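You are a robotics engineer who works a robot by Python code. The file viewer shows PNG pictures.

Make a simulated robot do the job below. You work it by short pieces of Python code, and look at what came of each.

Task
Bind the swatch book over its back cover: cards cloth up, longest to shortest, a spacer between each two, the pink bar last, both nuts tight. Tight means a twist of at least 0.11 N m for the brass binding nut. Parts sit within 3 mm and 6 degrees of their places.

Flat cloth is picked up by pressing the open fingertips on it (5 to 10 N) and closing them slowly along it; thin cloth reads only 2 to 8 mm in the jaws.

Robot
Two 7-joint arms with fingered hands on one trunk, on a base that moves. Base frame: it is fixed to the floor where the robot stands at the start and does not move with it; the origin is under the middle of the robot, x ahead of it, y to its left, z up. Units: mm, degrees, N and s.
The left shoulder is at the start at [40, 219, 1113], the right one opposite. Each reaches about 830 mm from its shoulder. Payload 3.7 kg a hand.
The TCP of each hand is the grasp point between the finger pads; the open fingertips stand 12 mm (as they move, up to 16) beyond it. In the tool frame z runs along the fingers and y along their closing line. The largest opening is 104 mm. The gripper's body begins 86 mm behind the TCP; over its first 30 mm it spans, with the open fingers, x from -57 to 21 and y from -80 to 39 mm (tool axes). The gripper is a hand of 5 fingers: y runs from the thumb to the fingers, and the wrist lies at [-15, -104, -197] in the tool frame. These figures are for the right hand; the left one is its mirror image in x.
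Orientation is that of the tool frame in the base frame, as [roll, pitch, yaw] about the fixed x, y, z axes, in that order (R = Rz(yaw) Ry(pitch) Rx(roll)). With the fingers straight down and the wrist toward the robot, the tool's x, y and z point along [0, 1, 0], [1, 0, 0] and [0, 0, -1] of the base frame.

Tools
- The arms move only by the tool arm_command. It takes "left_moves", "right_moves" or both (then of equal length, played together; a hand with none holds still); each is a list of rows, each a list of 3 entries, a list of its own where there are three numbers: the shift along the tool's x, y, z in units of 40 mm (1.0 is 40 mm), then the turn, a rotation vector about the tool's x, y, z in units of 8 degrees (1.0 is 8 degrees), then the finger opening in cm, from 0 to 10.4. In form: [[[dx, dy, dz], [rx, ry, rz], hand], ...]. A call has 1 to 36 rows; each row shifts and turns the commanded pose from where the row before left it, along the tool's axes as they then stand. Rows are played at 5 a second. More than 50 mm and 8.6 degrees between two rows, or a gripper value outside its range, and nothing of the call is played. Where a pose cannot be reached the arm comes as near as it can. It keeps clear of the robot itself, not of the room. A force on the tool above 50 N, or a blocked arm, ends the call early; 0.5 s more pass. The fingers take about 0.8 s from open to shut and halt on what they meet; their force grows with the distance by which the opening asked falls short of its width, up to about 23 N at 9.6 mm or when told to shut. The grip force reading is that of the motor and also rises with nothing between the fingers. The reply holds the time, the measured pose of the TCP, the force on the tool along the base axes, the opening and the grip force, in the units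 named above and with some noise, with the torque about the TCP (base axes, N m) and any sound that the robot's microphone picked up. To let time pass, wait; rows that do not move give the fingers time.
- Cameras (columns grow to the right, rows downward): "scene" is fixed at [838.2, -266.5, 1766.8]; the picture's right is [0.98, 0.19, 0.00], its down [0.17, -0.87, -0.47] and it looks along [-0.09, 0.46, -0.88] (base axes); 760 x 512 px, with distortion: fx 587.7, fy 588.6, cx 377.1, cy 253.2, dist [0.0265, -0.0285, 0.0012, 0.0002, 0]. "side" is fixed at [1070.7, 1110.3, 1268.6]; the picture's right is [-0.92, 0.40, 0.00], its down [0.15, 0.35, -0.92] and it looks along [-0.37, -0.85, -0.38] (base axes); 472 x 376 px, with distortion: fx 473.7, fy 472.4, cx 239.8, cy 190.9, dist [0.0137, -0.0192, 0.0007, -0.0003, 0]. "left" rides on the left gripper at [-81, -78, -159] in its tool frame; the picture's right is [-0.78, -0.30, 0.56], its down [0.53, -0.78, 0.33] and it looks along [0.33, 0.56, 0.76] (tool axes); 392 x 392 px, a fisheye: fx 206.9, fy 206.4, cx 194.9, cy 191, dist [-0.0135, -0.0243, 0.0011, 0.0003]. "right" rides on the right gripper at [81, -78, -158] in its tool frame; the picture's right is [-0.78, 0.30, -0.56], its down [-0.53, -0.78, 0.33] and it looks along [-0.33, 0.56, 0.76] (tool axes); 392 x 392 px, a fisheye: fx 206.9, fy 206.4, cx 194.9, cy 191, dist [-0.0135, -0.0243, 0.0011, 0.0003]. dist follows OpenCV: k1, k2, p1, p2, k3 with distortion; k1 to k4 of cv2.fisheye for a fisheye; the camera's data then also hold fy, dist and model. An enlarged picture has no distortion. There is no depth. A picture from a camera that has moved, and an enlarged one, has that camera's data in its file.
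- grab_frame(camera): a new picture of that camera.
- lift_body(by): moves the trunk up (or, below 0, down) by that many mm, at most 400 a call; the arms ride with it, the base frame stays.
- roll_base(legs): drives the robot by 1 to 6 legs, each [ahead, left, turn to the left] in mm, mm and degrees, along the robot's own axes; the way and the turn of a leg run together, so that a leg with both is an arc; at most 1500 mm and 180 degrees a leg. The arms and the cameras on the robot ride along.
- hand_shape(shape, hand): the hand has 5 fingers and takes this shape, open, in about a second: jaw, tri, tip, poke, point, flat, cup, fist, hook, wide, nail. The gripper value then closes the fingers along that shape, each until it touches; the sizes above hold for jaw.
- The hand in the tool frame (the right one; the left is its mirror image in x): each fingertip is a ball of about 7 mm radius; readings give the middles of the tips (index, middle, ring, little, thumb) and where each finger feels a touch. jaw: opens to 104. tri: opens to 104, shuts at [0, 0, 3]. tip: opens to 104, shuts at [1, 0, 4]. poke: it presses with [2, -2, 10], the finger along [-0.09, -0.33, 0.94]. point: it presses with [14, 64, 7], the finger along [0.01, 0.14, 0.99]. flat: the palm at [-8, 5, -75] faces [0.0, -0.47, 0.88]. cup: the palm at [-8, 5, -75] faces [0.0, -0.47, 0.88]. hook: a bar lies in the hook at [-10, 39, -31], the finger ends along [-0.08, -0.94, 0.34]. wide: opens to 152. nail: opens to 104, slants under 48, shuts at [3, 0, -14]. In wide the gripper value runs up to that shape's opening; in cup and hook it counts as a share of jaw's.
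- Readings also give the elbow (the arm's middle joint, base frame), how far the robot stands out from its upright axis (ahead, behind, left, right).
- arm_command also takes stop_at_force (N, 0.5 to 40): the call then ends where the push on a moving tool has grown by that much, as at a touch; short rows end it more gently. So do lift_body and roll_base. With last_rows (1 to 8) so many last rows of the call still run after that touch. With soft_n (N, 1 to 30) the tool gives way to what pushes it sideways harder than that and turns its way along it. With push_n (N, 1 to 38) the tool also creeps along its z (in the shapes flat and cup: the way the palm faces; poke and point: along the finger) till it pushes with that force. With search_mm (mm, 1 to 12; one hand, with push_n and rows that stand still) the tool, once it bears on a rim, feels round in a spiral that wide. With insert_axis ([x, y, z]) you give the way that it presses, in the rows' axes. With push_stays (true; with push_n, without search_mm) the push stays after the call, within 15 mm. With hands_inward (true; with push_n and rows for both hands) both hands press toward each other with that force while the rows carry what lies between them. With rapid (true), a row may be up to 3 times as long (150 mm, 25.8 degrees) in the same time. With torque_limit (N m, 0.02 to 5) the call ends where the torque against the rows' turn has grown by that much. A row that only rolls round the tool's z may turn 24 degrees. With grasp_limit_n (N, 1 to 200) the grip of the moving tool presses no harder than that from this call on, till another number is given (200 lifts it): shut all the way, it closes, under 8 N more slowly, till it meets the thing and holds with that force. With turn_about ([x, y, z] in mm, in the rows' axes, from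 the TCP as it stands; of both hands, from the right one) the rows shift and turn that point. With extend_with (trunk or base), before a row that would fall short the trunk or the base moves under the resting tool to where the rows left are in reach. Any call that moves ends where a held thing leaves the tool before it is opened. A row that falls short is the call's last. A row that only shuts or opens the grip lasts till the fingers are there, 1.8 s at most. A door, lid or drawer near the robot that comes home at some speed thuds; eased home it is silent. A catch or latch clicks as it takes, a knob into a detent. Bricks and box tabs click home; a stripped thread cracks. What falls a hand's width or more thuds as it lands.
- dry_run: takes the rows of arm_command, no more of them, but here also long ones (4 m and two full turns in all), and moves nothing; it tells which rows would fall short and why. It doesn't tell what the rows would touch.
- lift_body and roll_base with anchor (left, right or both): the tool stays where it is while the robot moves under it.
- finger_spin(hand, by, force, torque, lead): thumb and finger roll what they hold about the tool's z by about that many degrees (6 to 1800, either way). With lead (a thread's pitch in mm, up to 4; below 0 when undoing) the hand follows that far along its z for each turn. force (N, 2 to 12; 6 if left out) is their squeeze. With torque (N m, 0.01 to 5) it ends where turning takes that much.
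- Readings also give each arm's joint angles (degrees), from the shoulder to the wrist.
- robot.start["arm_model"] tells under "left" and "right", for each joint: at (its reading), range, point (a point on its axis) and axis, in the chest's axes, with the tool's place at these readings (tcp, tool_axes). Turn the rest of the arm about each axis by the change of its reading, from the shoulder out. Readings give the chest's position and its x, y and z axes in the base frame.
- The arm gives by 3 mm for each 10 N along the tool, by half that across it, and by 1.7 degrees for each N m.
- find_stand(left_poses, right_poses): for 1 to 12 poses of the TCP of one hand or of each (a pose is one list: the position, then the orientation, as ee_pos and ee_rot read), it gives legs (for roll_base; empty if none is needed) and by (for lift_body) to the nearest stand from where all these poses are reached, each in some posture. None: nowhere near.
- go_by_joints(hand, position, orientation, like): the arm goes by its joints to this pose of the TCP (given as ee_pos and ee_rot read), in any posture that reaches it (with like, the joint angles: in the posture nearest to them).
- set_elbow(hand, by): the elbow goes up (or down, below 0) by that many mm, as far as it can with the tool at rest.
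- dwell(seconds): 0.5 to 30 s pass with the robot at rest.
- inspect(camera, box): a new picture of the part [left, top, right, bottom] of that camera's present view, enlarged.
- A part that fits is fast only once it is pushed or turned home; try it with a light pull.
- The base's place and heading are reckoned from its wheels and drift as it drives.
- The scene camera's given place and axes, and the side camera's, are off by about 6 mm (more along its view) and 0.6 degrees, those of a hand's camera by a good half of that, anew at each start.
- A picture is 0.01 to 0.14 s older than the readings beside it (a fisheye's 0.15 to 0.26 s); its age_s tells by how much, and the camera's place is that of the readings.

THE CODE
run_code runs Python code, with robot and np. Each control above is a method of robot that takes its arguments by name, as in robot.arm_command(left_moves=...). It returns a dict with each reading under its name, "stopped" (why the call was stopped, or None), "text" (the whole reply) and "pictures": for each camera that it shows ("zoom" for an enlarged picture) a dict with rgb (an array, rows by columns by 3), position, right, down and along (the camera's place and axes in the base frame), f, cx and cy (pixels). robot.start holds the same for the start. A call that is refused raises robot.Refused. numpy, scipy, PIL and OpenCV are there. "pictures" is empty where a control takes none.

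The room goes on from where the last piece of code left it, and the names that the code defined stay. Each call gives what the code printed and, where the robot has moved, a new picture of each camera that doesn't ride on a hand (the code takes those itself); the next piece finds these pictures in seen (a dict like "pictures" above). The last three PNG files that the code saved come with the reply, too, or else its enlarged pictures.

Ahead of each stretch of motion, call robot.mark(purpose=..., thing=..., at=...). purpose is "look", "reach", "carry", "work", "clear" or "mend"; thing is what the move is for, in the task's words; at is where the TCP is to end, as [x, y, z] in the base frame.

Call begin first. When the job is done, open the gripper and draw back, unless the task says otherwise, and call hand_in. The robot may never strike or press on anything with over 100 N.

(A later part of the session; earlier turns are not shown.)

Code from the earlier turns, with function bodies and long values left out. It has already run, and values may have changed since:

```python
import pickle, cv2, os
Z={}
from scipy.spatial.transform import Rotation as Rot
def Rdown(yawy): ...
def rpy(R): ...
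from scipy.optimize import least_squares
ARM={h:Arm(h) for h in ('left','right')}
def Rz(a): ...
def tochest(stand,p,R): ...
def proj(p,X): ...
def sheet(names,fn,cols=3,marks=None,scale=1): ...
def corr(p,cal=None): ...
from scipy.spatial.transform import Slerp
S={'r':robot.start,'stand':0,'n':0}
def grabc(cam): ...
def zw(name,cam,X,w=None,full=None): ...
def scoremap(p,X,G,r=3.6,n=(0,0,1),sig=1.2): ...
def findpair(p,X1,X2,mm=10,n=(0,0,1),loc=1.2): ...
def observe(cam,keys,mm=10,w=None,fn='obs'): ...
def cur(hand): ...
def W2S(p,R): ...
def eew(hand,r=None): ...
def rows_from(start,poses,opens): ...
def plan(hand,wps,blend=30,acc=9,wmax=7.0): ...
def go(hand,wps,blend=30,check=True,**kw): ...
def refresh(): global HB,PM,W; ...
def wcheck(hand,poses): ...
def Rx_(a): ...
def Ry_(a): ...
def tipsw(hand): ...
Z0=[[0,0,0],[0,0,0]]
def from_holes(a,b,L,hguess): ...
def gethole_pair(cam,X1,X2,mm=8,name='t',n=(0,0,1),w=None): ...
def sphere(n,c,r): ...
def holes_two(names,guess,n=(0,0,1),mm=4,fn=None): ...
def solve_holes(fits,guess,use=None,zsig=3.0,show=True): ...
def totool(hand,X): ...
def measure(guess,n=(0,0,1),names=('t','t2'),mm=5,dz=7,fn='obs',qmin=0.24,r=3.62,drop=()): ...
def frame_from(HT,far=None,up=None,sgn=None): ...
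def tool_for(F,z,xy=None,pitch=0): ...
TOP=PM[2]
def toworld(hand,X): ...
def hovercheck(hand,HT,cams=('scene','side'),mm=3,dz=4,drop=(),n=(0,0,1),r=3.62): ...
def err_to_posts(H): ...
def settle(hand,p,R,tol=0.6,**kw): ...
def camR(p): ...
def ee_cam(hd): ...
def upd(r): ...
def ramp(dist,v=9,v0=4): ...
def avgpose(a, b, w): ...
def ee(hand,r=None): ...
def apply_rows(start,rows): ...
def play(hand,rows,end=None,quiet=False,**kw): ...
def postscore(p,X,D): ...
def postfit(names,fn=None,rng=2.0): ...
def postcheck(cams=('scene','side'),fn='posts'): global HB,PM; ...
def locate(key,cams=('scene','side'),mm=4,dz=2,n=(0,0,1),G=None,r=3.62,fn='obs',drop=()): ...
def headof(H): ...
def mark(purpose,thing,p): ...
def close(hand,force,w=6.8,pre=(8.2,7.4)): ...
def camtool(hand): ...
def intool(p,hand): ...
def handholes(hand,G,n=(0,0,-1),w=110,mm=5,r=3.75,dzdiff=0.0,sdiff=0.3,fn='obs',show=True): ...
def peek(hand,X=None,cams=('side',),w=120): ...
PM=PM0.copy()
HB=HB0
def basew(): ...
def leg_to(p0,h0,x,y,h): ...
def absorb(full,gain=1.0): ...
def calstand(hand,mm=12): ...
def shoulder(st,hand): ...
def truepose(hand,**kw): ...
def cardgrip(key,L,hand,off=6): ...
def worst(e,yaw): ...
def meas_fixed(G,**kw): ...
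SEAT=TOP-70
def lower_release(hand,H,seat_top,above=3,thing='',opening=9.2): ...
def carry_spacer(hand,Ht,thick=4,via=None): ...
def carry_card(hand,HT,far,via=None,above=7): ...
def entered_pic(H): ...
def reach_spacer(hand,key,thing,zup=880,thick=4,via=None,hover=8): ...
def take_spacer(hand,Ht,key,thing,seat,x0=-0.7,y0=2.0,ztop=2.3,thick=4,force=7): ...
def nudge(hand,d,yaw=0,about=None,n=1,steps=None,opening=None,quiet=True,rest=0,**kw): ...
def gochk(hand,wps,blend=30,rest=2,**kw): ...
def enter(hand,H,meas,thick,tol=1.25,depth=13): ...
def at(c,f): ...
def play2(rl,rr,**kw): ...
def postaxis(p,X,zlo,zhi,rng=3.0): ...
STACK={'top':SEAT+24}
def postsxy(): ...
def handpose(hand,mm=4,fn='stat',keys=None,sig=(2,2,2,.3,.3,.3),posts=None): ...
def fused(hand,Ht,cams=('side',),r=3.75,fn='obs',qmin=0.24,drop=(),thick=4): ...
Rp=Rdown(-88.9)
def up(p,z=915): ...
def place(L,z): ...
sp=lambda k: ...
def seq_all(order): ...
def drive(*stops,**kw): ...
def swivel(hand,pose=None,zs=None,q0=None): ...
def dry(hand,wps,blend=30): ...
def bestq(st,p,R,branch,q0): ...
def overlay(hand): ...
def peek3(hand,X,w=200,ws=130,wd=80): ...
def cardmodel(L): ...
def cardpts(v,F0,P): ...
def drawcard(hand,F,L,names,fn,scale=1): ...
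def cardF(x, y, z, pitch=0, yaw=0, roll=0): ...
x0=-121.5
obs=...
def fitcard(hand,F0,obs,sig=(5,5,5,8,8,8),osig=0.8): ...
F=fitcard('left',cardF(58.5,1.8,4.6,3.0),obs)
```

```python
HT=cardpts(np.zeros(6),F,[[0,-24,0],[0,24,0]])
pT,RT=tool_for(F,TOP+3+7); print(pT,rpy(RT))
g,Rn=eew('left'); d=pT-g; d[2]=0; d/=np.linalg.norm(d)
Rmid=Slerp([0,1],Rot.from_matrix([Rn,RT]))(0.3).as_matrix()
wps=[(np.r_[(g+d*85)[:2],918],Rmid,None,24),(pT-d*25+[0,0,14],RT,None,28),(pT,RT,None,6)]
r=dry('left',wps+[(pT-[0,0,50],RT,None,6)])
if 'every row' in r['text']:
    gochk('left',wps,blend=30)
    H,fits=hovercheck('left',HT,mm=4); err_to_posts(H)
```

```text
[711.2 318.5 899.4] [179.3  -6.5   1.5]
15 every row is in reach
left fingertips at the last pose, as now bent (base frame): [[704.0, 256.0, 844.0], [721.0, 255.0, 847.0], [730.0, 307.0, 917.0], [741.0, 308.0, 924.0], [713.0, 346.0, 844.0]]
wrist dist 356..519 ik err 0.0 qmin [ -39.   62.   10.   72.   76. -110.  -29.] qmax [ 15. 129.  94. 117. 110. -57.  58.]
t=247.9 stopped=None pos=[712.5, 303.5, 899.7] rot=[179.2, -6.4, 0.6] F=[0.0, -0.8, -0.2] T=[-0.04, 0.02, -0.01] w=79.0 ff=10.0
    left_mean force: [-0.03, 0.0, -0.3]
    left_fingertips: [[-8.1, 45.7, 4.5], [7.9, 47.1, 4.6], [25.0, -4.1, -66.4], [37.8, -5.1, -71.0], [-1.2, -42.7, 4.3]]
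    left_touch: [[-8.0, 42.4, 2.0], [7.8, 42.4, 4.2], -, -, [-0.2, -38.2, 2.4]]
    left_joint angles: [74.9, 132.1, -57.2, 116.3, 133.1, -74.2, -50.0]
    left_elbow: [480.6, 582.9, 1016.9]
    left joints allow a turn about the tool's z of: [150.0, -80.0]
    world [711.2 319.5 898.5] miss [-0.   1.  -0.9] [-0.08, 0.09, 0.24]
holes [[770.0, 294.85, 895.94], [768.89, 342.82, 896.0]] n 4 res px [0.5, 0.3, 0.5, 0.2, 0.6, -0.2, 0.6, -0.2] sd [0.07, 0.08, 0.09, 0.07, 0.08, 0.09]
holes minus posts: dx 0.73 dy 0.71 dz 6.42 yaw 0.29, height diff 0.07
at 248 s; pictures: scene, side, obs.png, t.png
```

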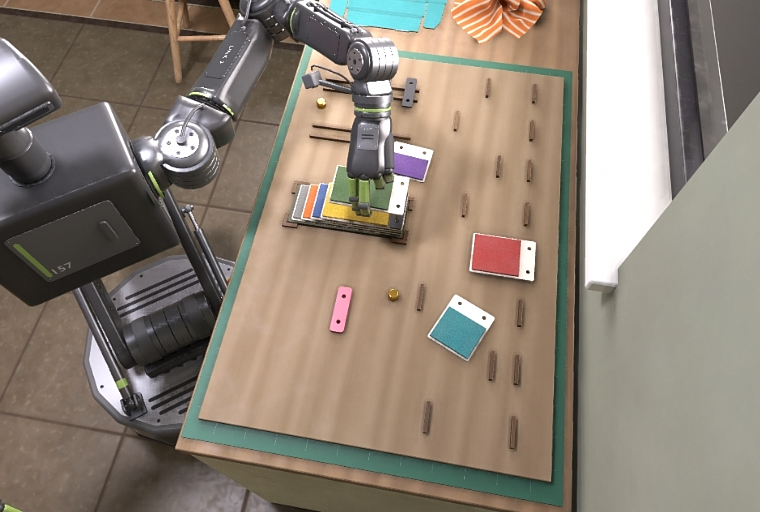

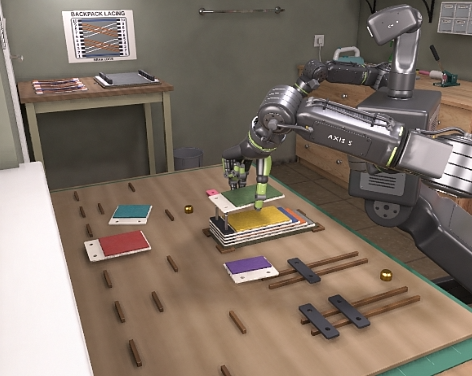

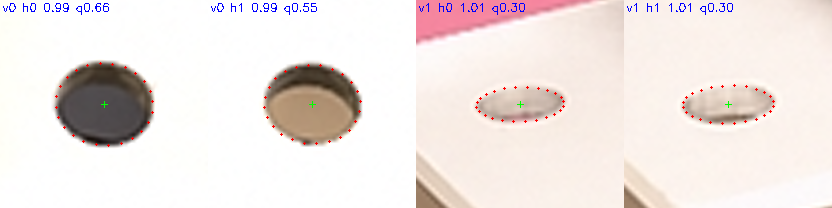

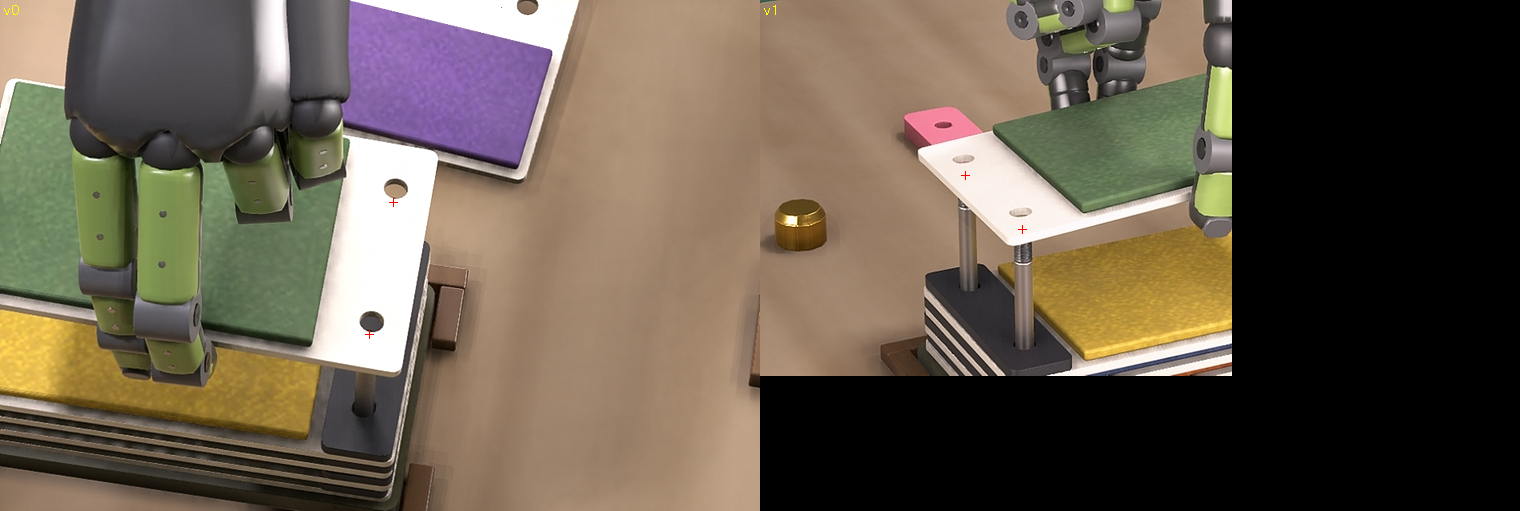

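```python
r,H=enter('left',H,meas_fixed,3); entered_pic(H)
```

```text
holes minus posts: dx 0.73 dy 0.71 dz 6.42 yaw 0.29, height diff 0.07
t=249.2 stopped=None pos=[712.4, 303.2, 882.8] rot=[179.2, -6.5, 0.5] F=[-0.4, 0.2, 0.0] T=[0.01, 0.02, -0.01] w=79.0 ff=10.2
    left_fingertips: [[-8.1, 45.7, 4.5], [7.9, 47.1, 4.6], [25.0, -4.1, -66.4], [37.8, -5.1, -71.0], [-1.2, -42.7, 4.3]]
    left_touch: [[-7.6, 42.3, 2.5], [8.5, 42.0, 4.6], -, -, [0.4, -38.8, 1.6]]
    left_joint angles: [75.8, 132.4, -60.5, 117.8, 131.8, -72.0, -51.0]
    left_elbow: [479.4, 584.5, 1013.8]
    left joints allow a turn about the tool's z of: [150.0, -70.0]
    world [711.  317.9 882. ] miss [ 0.2 -0.4 -0.9] [-0.06, 0.03, 0.17]
[[769.6 294.5 879.5]
 [768.5 342.5 879.6]]
at 250 s; pictures: scene, side, t.png
```

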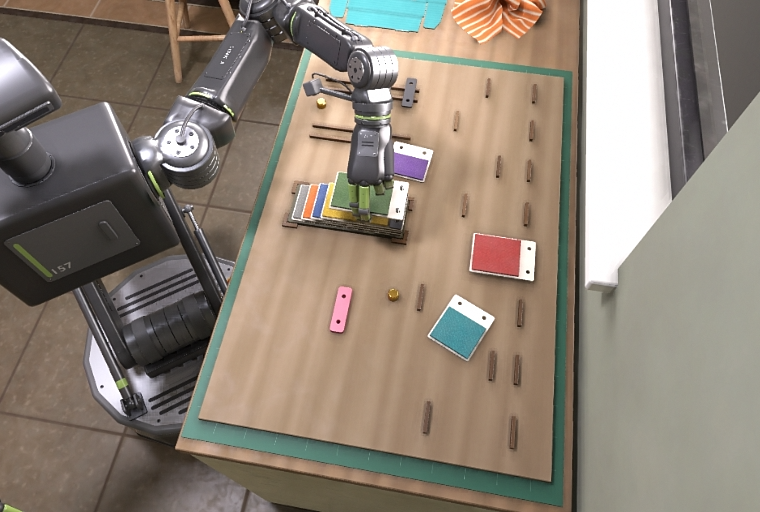

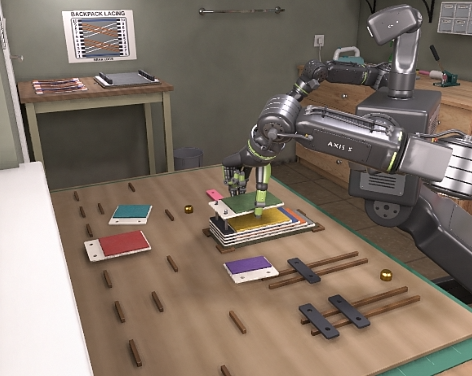

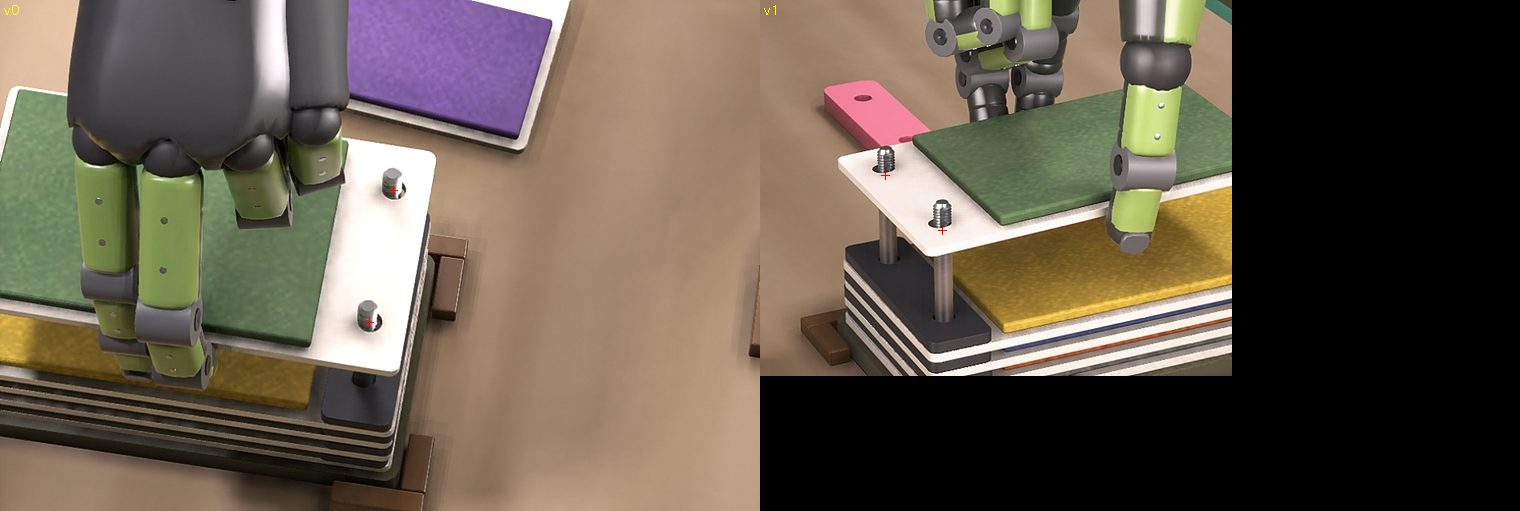

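```python
lower_release('left',H,SEAT+31,above=3,thing='green card'); STACK['top']=SEAT+31
for k in('A4','A3','B3'):
    c=sp(k); print(k,c)
    r=dry('left',[(np.r_[eew('left')[0][:2],885],Rp,9.2,20),(c+[0,-15,40],Rp,9.2,20),(c,Rp,9.2,20),(c+[0,0,22],Rp,9.2,20),(c+[0,-45,84],Rp,9.2,20),(np.r_[PM[:2],905],Rp,9.2,20),(np.r_[PM[:2],860],Rp,9.2,20)])
```

```text
t=254.0 stopped=None pos=[712.5, 302.1, 855.5] rot=[179.2, -6.5, 0.6] F=[-0.3, 0.4, -0.4] T=[0.05, -0.01, 0.02] w=79.0 ff=10.3
    left_fingertips: [[-8.1, 45.7, 4.5], [7.9, 47.1, 4.6], [25.0, -4.1, -66.4], [37.8, -5.1, -71.0], [-1.2, -42.7, 4.3]]
    left_touch: [[-7.6, 42.1, 1.5], [8.4, 42.2, 2.3], -, -, [0.7, -37.9, 1.3]]
    left_joint angles: [77.0, 133.0, -66.0, 119.8, 129.7, -68.4, -52.6]
    left_elbow: [479.3, 588.4, 1005.6]
    left joints allow a turn about the tool's z of: [150.0, -60.0]
    world [711.  317.4 855.4] miss [ 0.1 -0.9 -1.3] [-0.07, 0.02, 0.2]
A4 [737.8 627.7 826.1]
19 every row is in reach
left fingertips at the last pose, as now bent (base frame): [[762.0, 248.0, 856.0], [778.0, 248.0, 856.0], [795.0, 308.0, 918.0], [806.0, 309.0, 923.0], [770.0, 355.0, 857.0]]
A3 [682.8 626.6 826.1]
19 every row is in reach
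left fingertips at the last pose, as now bent (base frame): [[761.0, 248.0, 857.0], [777.0, 248.0, 857.0], [794.0, 308.0, 919.0], [805.0, 309.0, 924.0], [770.0, 355.0, 858.0]]
B3 [685.3 497.9 826. ]
14 every row is in reach
left fingertips at the last pose, as now bent (base frame): [[762.0, 248.0, 856.0], [778.0, 248.0, 856.0], [795.0, 308.0, 918.0], [806.0, 309.0, 923.0], [770.0, 355.0, 857.0]]
at 255 s; pictures: scene, side, t1.png
```

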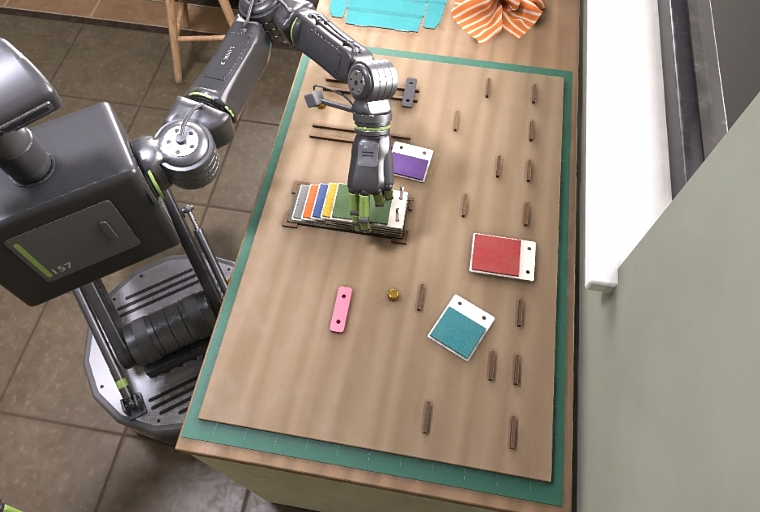

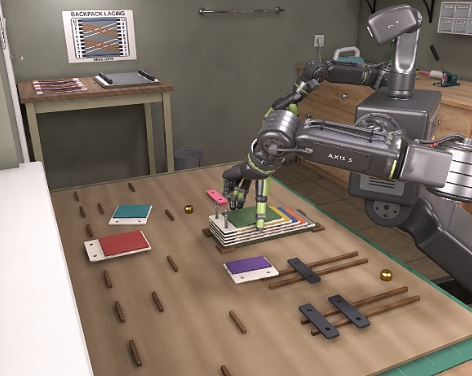

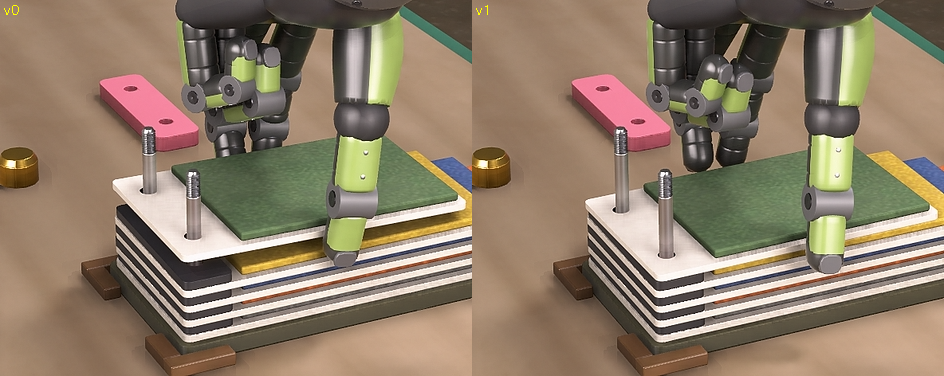

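```python
def gochk(hand,wps,blend=30,rest=2,**kw):
    rows,poses=plan(hand,wps,blend); ok=wcheck(hand,poses)
    if len(rows)<=36:
        t=robot.dry_run(**{hand+'_moves':rows})['text']
        if 'every row' not in t: print(t); ok=False
    if not ok: raise RuntimeError('path fails the arm model')
    return play(hand,rows+[Z0+[rows[-1][2]]]*rest,**kw)
Ht,Gt=reach_spacer('left','A4','fifth spacer',zup=885); peek('left'); print(S['r']['left_joint angles'],S['r']['left_elbow'])
```

```text
wrist dist 345..568 ik err 0.1 qmin [  77.  127.  -77.   51.  123. -111. -104.] qmax [ 96. 134. -66. 119. 130. -75. -45.]
hand cam holes (tool) [[0.79, -22.89, 9.39], [0.69, 25.11, 9.98]] sd [0.32, 0.24, 0.61, 0.27, 0.25, 0.55]
by readings [[-0.21979204869306138, -24.321436222268456, 8.365749486087172], [-0.19956068227242715, 23.659307078498358, 8.963697136135012]]
[79.9, 128.2, -77.7, 51.4, 128.7, -109.9, -104.7] [500.0, 581.3, 992.9]
at 259 s; pictures: scene, side, obs.png, t.png
```

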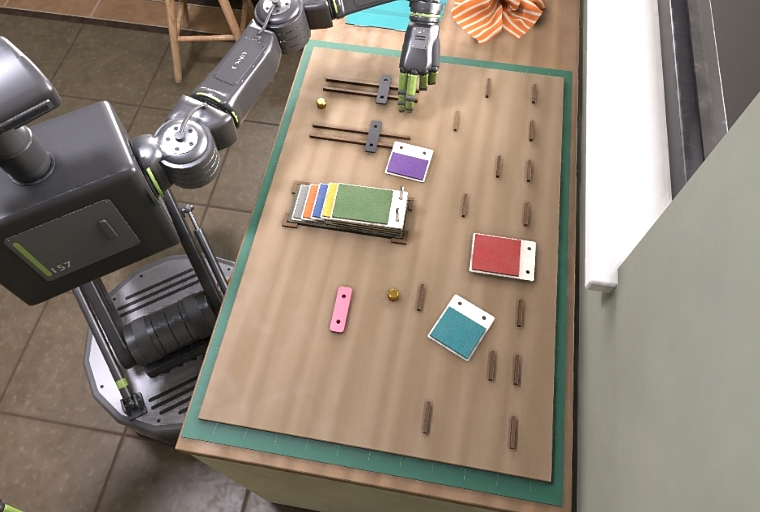

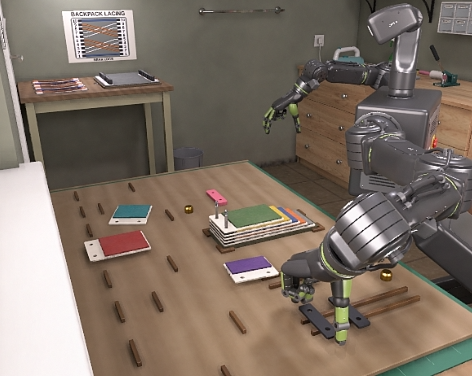

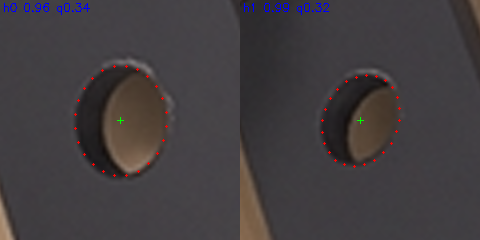

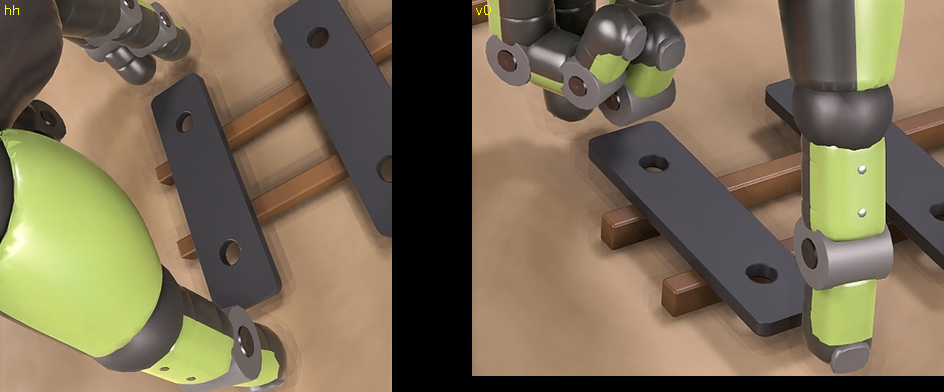

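```python
Ht=take_spacer('left',Ht,'A4','fifth spacer',SEAT+35,x0=0.6); peek('left')
```

```text
t=262.5 stopped=None pos=[744.6, 611.4, 827.3] rot=[179.3, -0.2, -0.1] F=[-0.5, -0.1, 0.6] T=[0.02, 0.02, -0.02] w=78.2 ff=7.5
    left_mean force: [0.15, 0.04, -0.17]
    left_fingertips: [[-7.4, 46.0, 3.5], [8.6, 45.2, 3.6], [25.0, -6.6, -62.6], [35.8, -6.4, -67.9], [0.2, -44.8, 2.9]]
    left_touch: [[-6.1, 40.9, 3.6], [9.0, 40.1, 3.7], -, -, [0.8, -39.1, 3.8]]
    left_joint angles: [80.8, 128.5, -78.6, 52.2, 128.5, -109.3, -104.7]
    left_elbow: [503.0, 582.8, 990.3]
    left joints allow a turn about the tool's z of: [50.0, -290.0]
    world [737.1 627.8 826.2] miss [-0.7 -1.  -0.2] [-0.18, -0.16, -0.01]
t=264.0 stopped=None pos=[744.2, 612.2, 848.7] rot=[179.3, -0.2, -0.1] F=[-0.9, -0.2, -0.4] T=[0.03, -0.01, -0.05] w=78.2 ff=7.1
    left_fingertips: [[-7.4, 46.0, 3.5], [8.6, 45.2, 3.6], [25.7, -5.9, -65.4], [36.6, -5.6, -71.3], [0.2, -44.8, 2.9]]
    left_touch: [[-6.2, 40.8, 3.6], [9.3, 40.2, 4.4], -, -, [-0.4, -38.1, 2.7]]
    left_joint angles: [78.0, 128.1, -74.6, 50.6, 128.9, -111.7, -103.8]
    left_elbow: [500.7, 581.8, 998.8]
    left joints allow a turn about the tool's z of: [30.0, -290.0]
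    world [736.7 628.3 848.8] miss [-1.  -0.4  0.4] [-0.21, -0.13, 0.09]
hand cam holes (tool) [[1.29, -23.03, 2.96], [1.94, 24.97, 2.96]] sd [0.42, 0.29, 0.79, 0.3, 0.3, 0.59]
at 264 s; pictures: scene, side, obs.png, t.png
```

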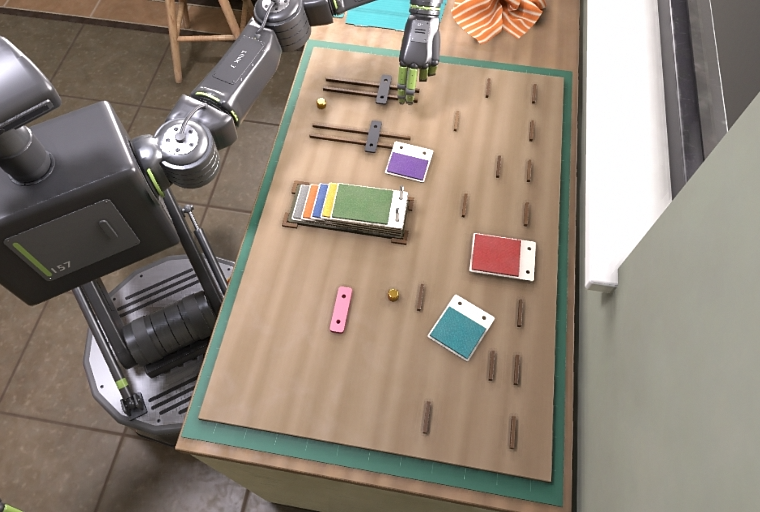

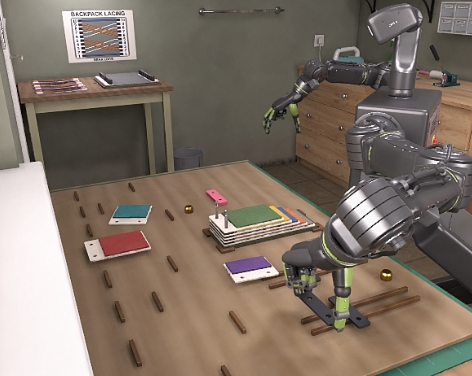

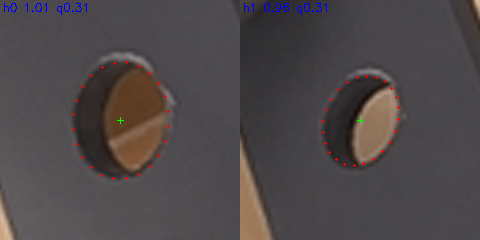

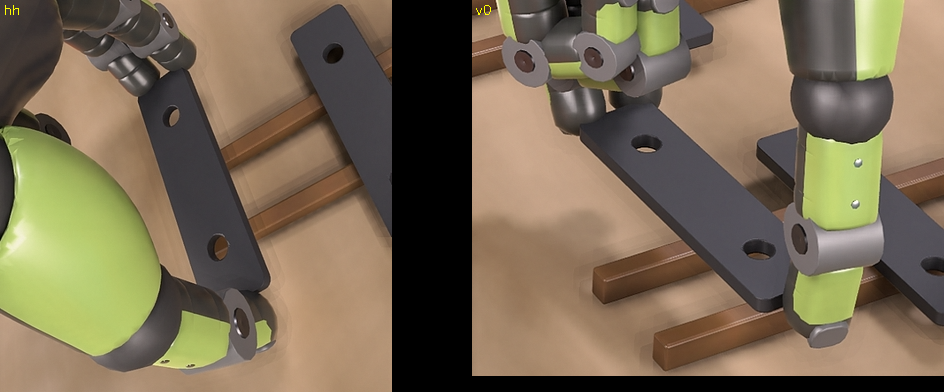

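```python
carry_spacer('left',Ht); print(S['r']['left_joint angles'],S['r']['left_elbow'])
H=fused('left',Ht,drop={('v0',0)}); err_to_posts(H)
```

```text
wrist dist 426..567 ik err 0.1 qmin [  74.  115.  -74.   52.  125. -111. -103.] qmax [ 83. 130. -58.  99. 133. -89. -47.]
[62.2, 121.8, -51.5, 98.6, 136.8, -80.0, -54.9] [544.6, 556.0, 1034.6]
  post 0 offset 0.30 q 0.33
  post 1 offset 0.45 q 0.27
hand pose fix [-0.09, 0.35, 1.33, -0.05, -0.0, -0.05] n 2 2 ['pink'] rms 0.11
hand camera alone [[768.61, 341.59, 899.46], [769.43, 293.6, 899.51]] [('hh', 0), ('hh', 1), ('v0', 1)]
holes [[769.11, 341.27, 898.48], [769.78, 293.26, 899.29]] n 3 res px [-0.0, -0.0, -0.8, -0.2, 0.7, 0.5] sd [0.28, 0.15, 0.52, 0.07, 0.12, 0.11]
holes minus posts: dx 0.73 dy -0.87 dz 9.33 yaw -0.23, height diff 0.81
at 268 s; pictures: scene, side, stat.png, obs.png, t.png
```

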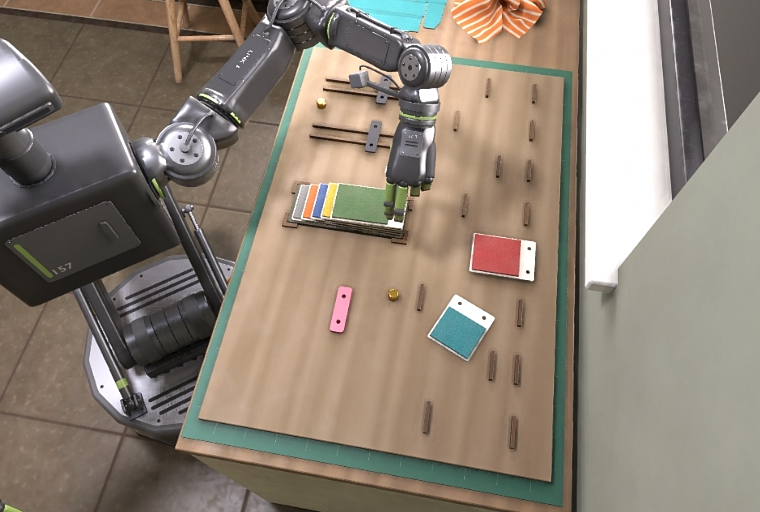

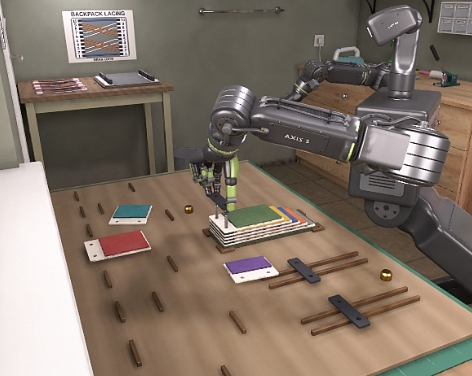

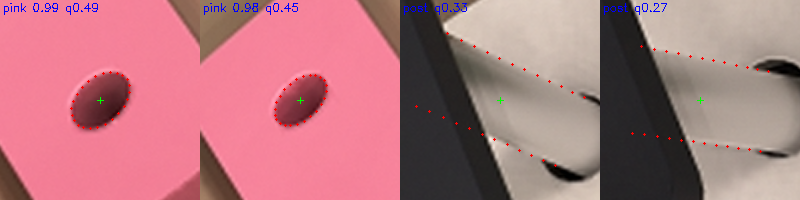

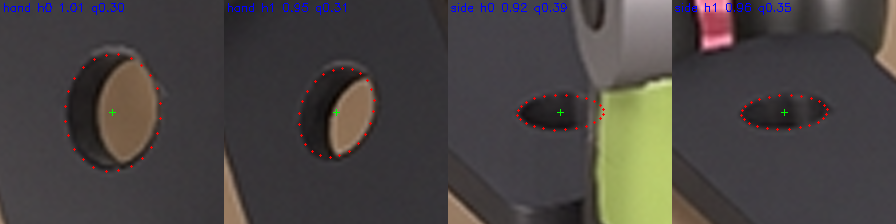

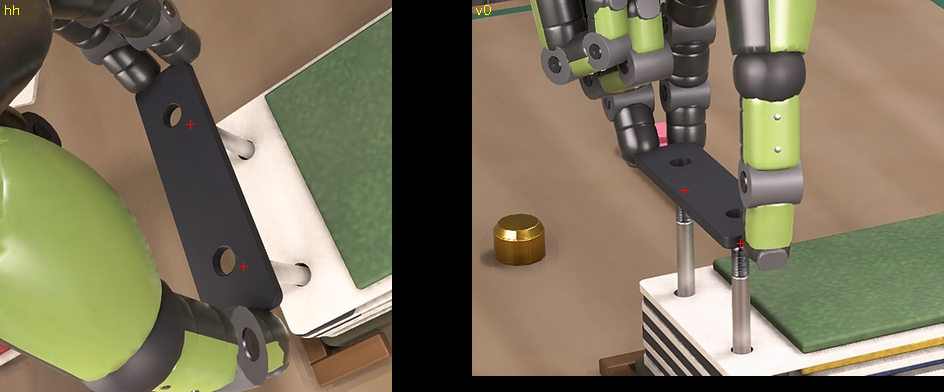

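```python
def enter2(hand,H,thick,g=0.65,depth=13):
    e,yaw=err_to_posts(H); dz=e[2]-thick+depth
    st=np.array([1.5,3.5,6,9,12.5,16,20,24]); st=list(st[st<dz-1.5]/dz)+[1]
    r=nudge(hand,[-e[0]*g,-e[1]*g,-dz],-yaw*g*(abs(yaw)>.5),H.mean(0),steps=st,stop_at_force=3,quiet=False)
    return r,H-[e[0]*g,e[1]*g,dz]
r,H=enter2('left',H,4); peek('left')
```

```text
holes minus posts: dx 0.73 dy -0.87 dz 9.33 yaw -0.23, height diff 0.81
t=270.6 stopped=None pos=[767.5, 302.8, 884.0] rot=[179.9, 0.0, -1.1] F=[-0.7, -0.8, 0.8] T=[-0.03, 0.02, 0.0] w=76.3 ff=6.3
    left_fingertips: [[-8.8, 46.5, 4.6], [7.5, 45.9, 2.7], [25.1, -3.8, -65.5], [36.6, -5.6, -71.3], [0.2, -44.8, 2.9]]
    left_touch: [[-6.5, 41.1, 4.3], [9.0, 40.6, 2.1], -, -, [-0.2, -39.2, 2.4]]
    left_joint angles: [63.1, 122.8, -55.9, 100.4, 136.9, -76.9, -57.2]
    left_elbow: [536.0, 559.9, 1037.1]
    left joints allow a turn about the tool's z of: [120.0, -240.0]
    world [766.9 320.  883.6] miss [ 0.2  0.4 -0.5] [-0.13, -0.02, -0.14]
at 271 s; pictures: scene, side, t.png
```

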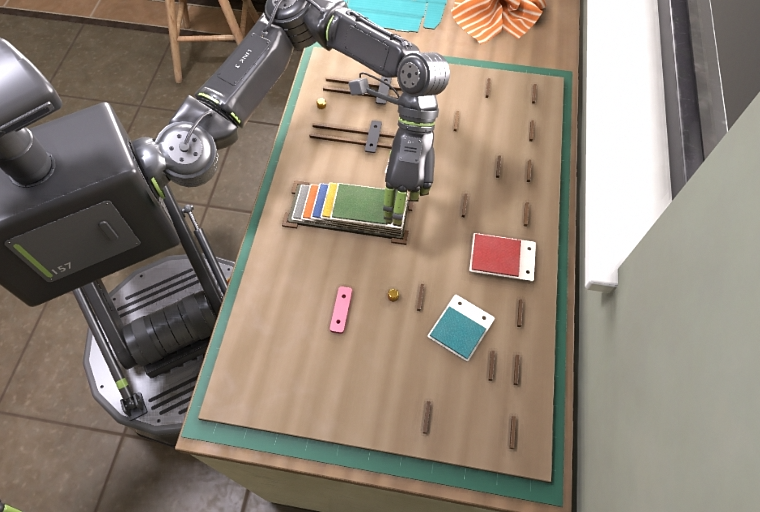

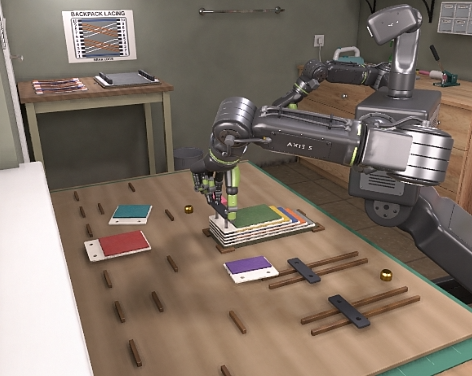

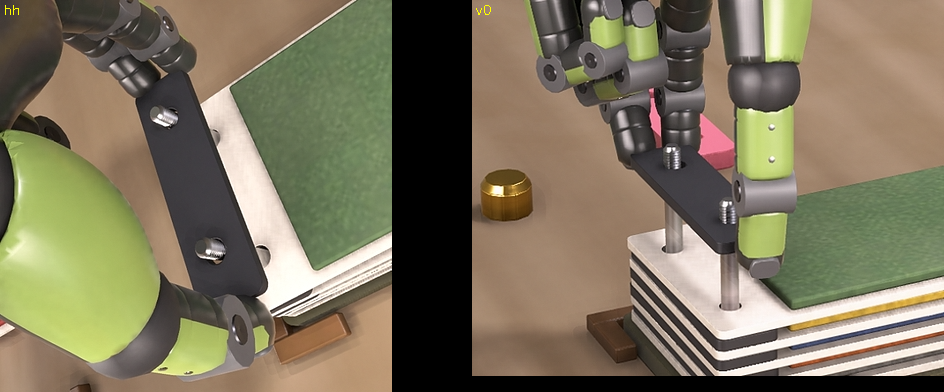

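```python
lower_release('left',H,SEAT+35,above=2.5,thing='fifth spacer'); STACK['top']=SEAT+35
gp,hd,Hh=cardgrip('red',115,'left',off=4.5); print(gp,hd,Hh)
Rg=Rdown(hd-90)@Rx_(-0.4); aim=gp-Rg[:,1]*1.0
mark('reach','red card',aim); g,Rn=eew('left')
gochk('left',[(g+[6,0,28],Rn,9.3,16),(aim+[-30,7,42],Rg,9.3,30),(aim+[0,0,9],Rg,9.3,10)],blend=25)
p,R,full=truepose('left',keys=['teal','red','pink'],mm=4); print('true',p,rpy(R),'aim',aim); print(np.array(S['r']['left_fingertips'])@R.T+p)
peek3('left',aim,w=170)
```

```text
t=271.6 stopped=stopped in row 2 (left hand): the force on the tool changed by as much as was asked; the commanded pose now lies on the row's line, as far along as the tool got pos=[767.6, 303.4, 882.0] rot=[179.9, 0.1, -1.2] F=[-0.9, 0.4, -0.2] T=[-0.02, -0.01, -0.08] w=74.0 ff=6.9
    left_fingertips: [[-7.8, 45.0, 4.5], [8.6, 42.1, 3.2], [25.1, -3.8, -65.5], [36.6, -5.6, -71.3], [0.3, -42.9, 3.2]]
    left_touch: [[-5.7, 42.6, -1.5], [8.3, 41.9, -4.9], -, -, [0.3, -37.0, 1.2]]
    left_joint angles: [63.3, 122.7, -56.3, 100.5, 136.7, -76.8, -57.2]
    left_elbow: [538.4, 558.4, 1037.4]
    left joints allow a turn about the tool's z of: [120.0, -240.0]
    stopped in row 2 (left hand): the force on the tool changed by as much as was asked; the commanded pose now lies on the row's line, as far along as the tool got
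    world [766.5 320.  881.8] miss [-0.3  0.4 21.3] [-0.05, 0.02, -0.14]
[965.2 271.2 825.5] 1.1383306909657307 [[1015.2  248.2  823. ]
 [1014.2  296.2  823. ]]
wrist dist 426..590 ik err 0.0 qmin [ 72.  75. -58.  38. 103. -98. -72.] qmax [ 85. 119. -48.  99. 131. -82. -49.]
t=277.9 stopped=None pos=[965.8, 251.0, 834.3] rot=[179.8, 0.0, -0.1] F=[0.3, 0.3, 0.7] T=[-0.04, -0.03, -0.03] w=91.4 ff=0.0
    left_mean force: [0.07, 0.06, -0.11]
    left_fingertips: [[-8.8, 52.8, 3.9], [9.7, 53.0, 4.2], [25.3, -6.4, -55.9], [36.5, -9.1, -62.3], [0.0, -53.8, 2.3]]
    left_joint angles: [70.1, 72.2, -26.1, 40.1, 87.1, -102.3, -70.1]
    left_elbow: [704.9, 381.8, 938.6]
    left joints allow a turn about the tool's z of: [10.0, -200.0]
    world [966.  271.8 834.5] miss [ 0.8 -0.4  0.1] [0.18, -0.04, -0.03]
hand pose fix [-0.65, -0.34, -0.35, 0.03, 0.12, 0.01] n 2 0 ['teal'] rms 0.07
true [965.5 271.2 834.2] [179.8   0.    1.1] aim [965.2 272.2 825.5]
[[ 957.7  218.2  830.5]
 [ 976.2  218.4  830.2]
 [ 990.7  278.3  890. ]
 [1001.9  281.2  896.4]
 [ 964.5  325.   831.7]]
at 278 s; pictures: scene, side, stat.png, t1.png, t.png
```

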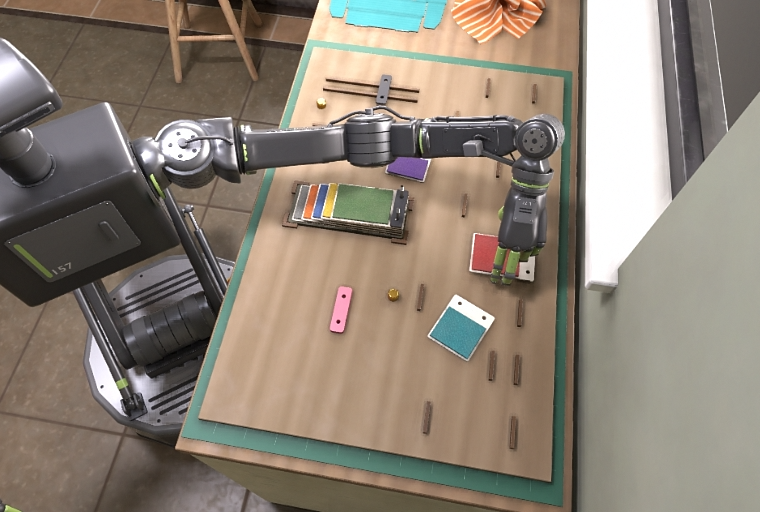

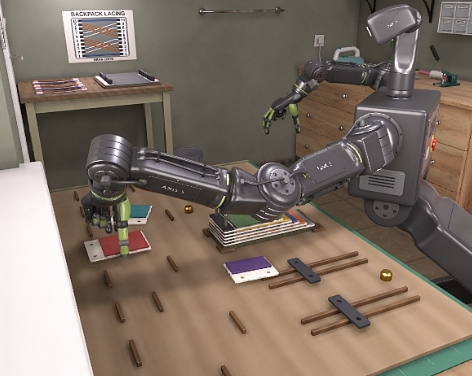

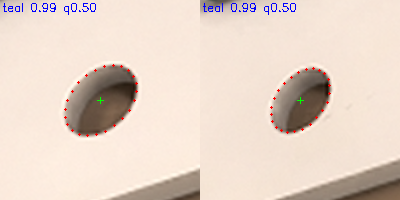

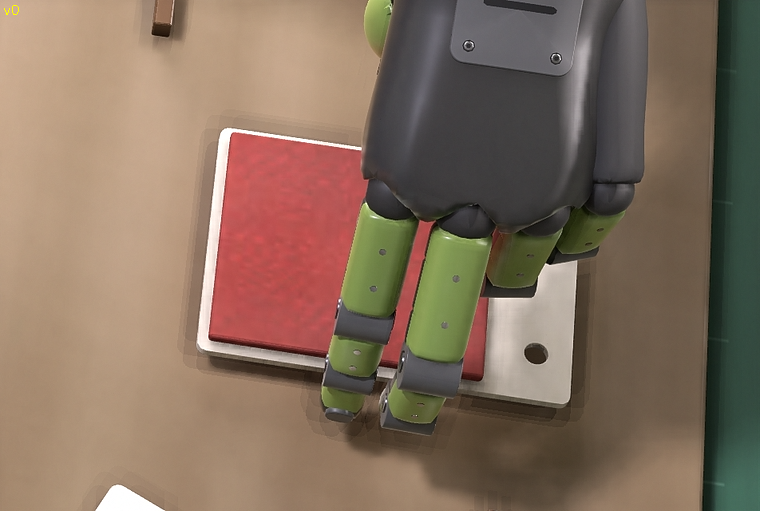

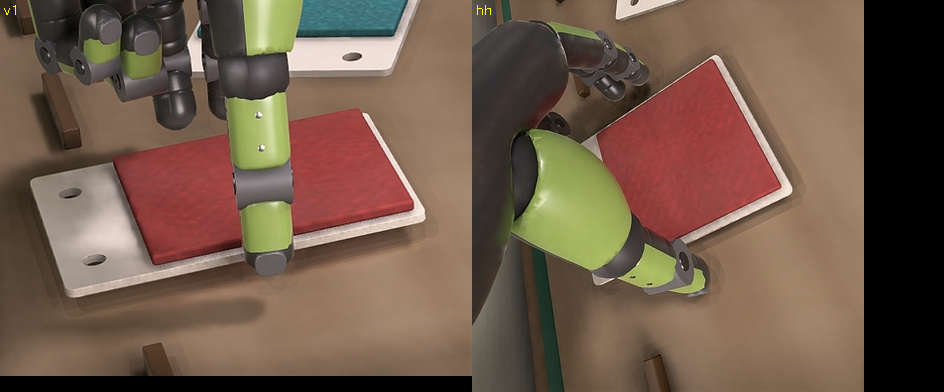

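```python
zw('v0','side',[750,318,SEAT+45],w=80); zw('v1','scene',[750,318,SEAT+35]); zw('v2','side',[720,360,900],w=170)
sheet(['v0','v2'],'t',marks={'v0':[proj(corr(Z['v0']),np.r_[X[:2],SEAT+35]) for X in postsxy()]}); sheet(['v1'],'t1',marks={'v1':[proj(corr(Z['v1']),np.r_[X[:2],SEAT+35]) for X in postsxy()]})
postcheck(cams=('scene','side')); print(PM,HB)
swivel('left',zs=[940,960,980,1000,1020,1040,1060])
```

```text
posts moved [[0.6, 0.1], [0.9, 0.1]]
[769.6 318.5 889.6] 1.5054401475366745
940 [  72.   73.  -31.   40.   90. -101.  -70.] 0.0 [700. 403. 940.]
960 [ 87.  77. -61.  40. 105. -95. -71.] 0.0 [695. 416. 960.]
980 [108.  78. -95.  40. 119. -91. -73.] 0.0 [692. 422. 980.]
1000 [ 127.   76. -126.   40.  131.  -87.  -76.] 0.0 [ 689.  423. 1000.]
1020 [ 137.   73. -147.   40.  143.  -84.  -79.] 0.1 [ 687.  420. 1017.]
1040 [ 137.   73. -147.   40.  143.  -84.  -79.] 0.8 [ 688.  418. 1018.]
1060 [ 136.   73. -147.   39.  143.  -84.  -79.] 1.4 [ 688.  417. 1018.]
at 278 s; pictures: t.png, t1.png, posts.png
```

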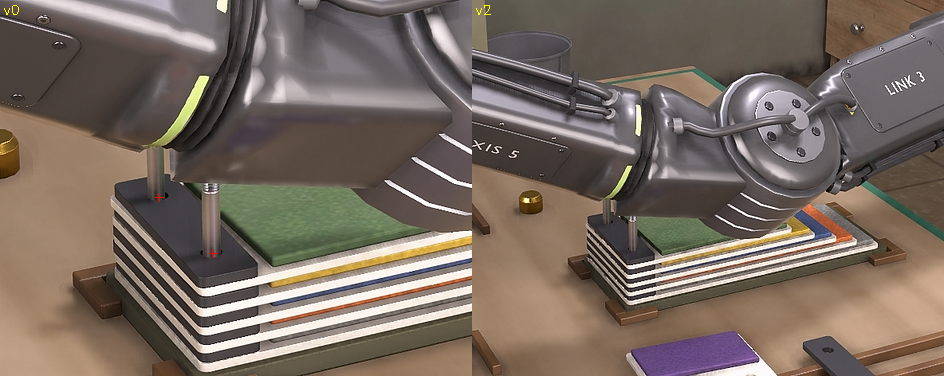

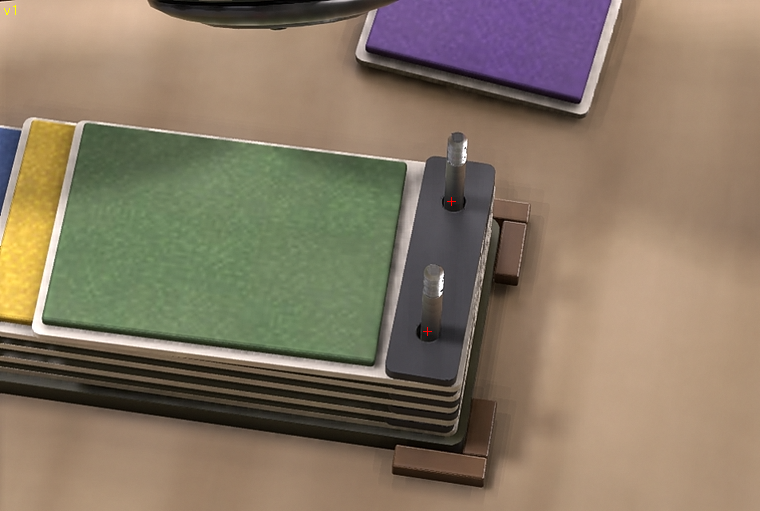

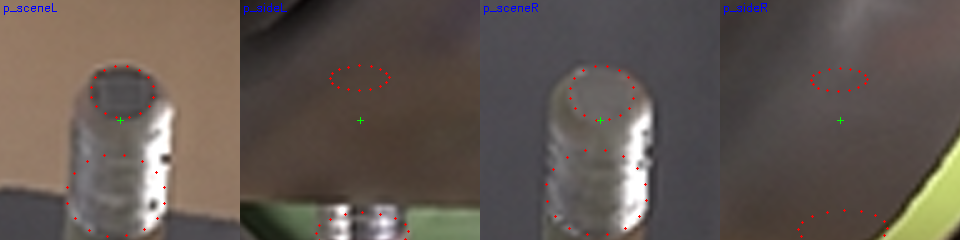

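```python
a=ARM['left']
def simtrack(stand,poses,q0,w=np.ones(7),center=0.0,step=12,hand='left',bias=None,kb=0):
    a=ARM[hand]; q=np.array(q0,float); pc,Rc=a.fk(q); lo,hi=a.rng[:,0],a.rng[:,1]; out=[]; path=[]
    for p,R in poses:
        pt,Rt=tochest(stand,p,R); rv=Rot.from_matrix(Rt@Rc.T).as_rotvec()
        n=int(max(np.linalg.norm(pt-pc)/step,np.degrees(np.linalg.norm(rv))/4,1))+1; worst=0
        for i in range(1,n+1):
            P=pc+(pt-pc)*i/n; RR_=Rot.from_rotvec(rv*i/n).as_matrix()@Rc
            for k in range(4):
                pp,RR,ps,ax=a.fk(q,True); e=np.r_[P-pp,200*Rot.from_matrix(RR_@RR.T).as_rotvec()]; J=np.vstack([np.cross(ax,pp-ps).T,200*ax.T]); fr=np.array(w,float)
                for _ in range(3):
                    Jf=J*fr; Jp=(fr[:,None]*Jf.T)@np.linalg.inv(Jf@Jf.T+30*np.eye(6)); dq=np.degrees(Jp@e)
                    if k==0 and (center or kb):
                        u=(q-(lo+hi)/2)/((hi-lo)/2); g=-center*u**3*5
                        if kb: g=g+kb*(bias-q)
                        dq+=(np.eye(7)-Jp@J)@(g*(fr>0))
                    bad=((q<=lo)&(dq<0))|((q>=hi)&(dq>0))
                    if not bad.any(): break
                    fr[bad]=0
                q=np.clip(q+np.clip(dq,-15,15),lo,hi)
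            pp,RR,ps,ax=a.fk(q,True); err=np.linalg.norm(P-pp); worst=max(worst,err)
            path.append(np.array([Rz(stand[2])@x+[stand[0],stand[1],stand[3]] for x in ps]))
        pc,Rc=pt,Rt; out.append((q.copy(),worst,path[-1][3]))
    return out,np.array(path)
Rgr=Rdown(1.3)@Rx_(7.4); stA=(206.2,184.3,-46.3,1113); stB=(205.5,185.6,-51.2,954.3)
moves=[(stA,[38.3,116.1,-57.3,102.4,144.7,-53.1,-71.7],[([905,150,905],Rdown(-15)@Rx_(4)),([1000,117,856],Rgr)],[-66.6,143.5,10.9,54.3,125.7,-36.8,50.4]),
(stB,[-35.2,134.3,9,69.6,105.8,-52.4,58],[([921,171,918],Rdown(-25)@Ry_(2)),([711,319,899],Rp@Ry_(6.5))],[74.9,132.1,-57.2,116.3,133.1,-74.2,-50]),
(stB,[77,133,-66,119.8,129.7,-68.4,-52.6],[([711,322,885],Rp@Ry_(6.5)),([737,613,866],Rp),([738,628,834],Rp)],[79.9,128.2,-77.7,51.4,128.7,-109.9,-104.7]),
(stB,[78,128.1,-74.6,50.6,128.9,-111.7,-103.8],[([741,583,908],Rp),([767,320,902],Rp)],[62.2,121.8,-51.5,98.6,136.8,-80,-54.9]),
(stB,[63.3,122.7,-56.3,100.5,136.7,-76.8,-57.2],[([772,320,910],Rp),([935,279,868],Rp),([966,272,834],Rp)],[70.1,72.2,-26.1,40.1,87.1,-102.3,-70.1])]
for cen in(0,0.05,0.2):
    print('center',cen)
    for st,q0,ps,q1 in moves:
        o,_=simtrack(st,ps,q0,center=cen); print('   ',o[-1][0].round(),'actual',np.round(q1))
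```

```text
center 0
    [-66. 147.   4.  54. 136. -34.  47.] actual [-67. 144.  11.  54. 126. -37.  50.]
    [ 74. 132. -57. 116. 133. -75. -50.] actual [ 75. 132. -57. 116. 133. -74. -50.]
    [  80.  127.  -77.   51.  127. -111. -104.] actual [  80.  128.  -78.   51.  129. -110. -105.]
    [ 65. 121. -53.  99. 135. -81. -53.] actual [ 62. 122. -52.  99. 137. -80. -55.]
    [  72.   71.  -25.   37.   84. -103.  -72.] actual [  70.   72.  -26.   40.   87. -102.  -70.]
center 0.05
    [-66. 147.   4.  54. 136. -34.  47.] actual [-67. 144.  11.  54. 126. -37.  50.]
    [ 75. 131. -57. 116. 132. -75. -50.] actual [ 75. 132. -57. 116. 133. -74. -50.]
    [  81.  127.  -76.   51.  126. -111. -104.] actual [  80.  128.  -78.   51.  129. -110. -105.]
    [ 67. 121. -54.  99. 134. -81. -53.] actual [ 62. 122. -52.  99. 137. -80. -55.]
    [  72.   71.  -26.   37.   85. -103.  -72.] actual [  70.   72.  -26.   40.   87. -102.  -70.]
center 0.2
    [-66. 147.   4.  54. 136. -34.  47.] actual [-67. 144.  11.  54. 126. -37.  50.]
    [ 76. 131. -57. 116. 131. -76. -49.] actual [ 75. 132. -57. 116. 133. -74. -50.]
    [  83.  127.  -75.   51.  124. -112. -103.] actual [  80.  128.  -78.   51.  129. -110. -105.]
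    [ 70. 119. -55.  99. 132. -83. -51.] actual [ 62. 122. -52.  99. 137. -80. -55.]
    [  73.   71.  -28.   37.   86. -102.  -71.] actual [  70.   72.  -26.   40.   87. -102.  -70.]
at 278 s; pictures: none, as the robot has not moved
```

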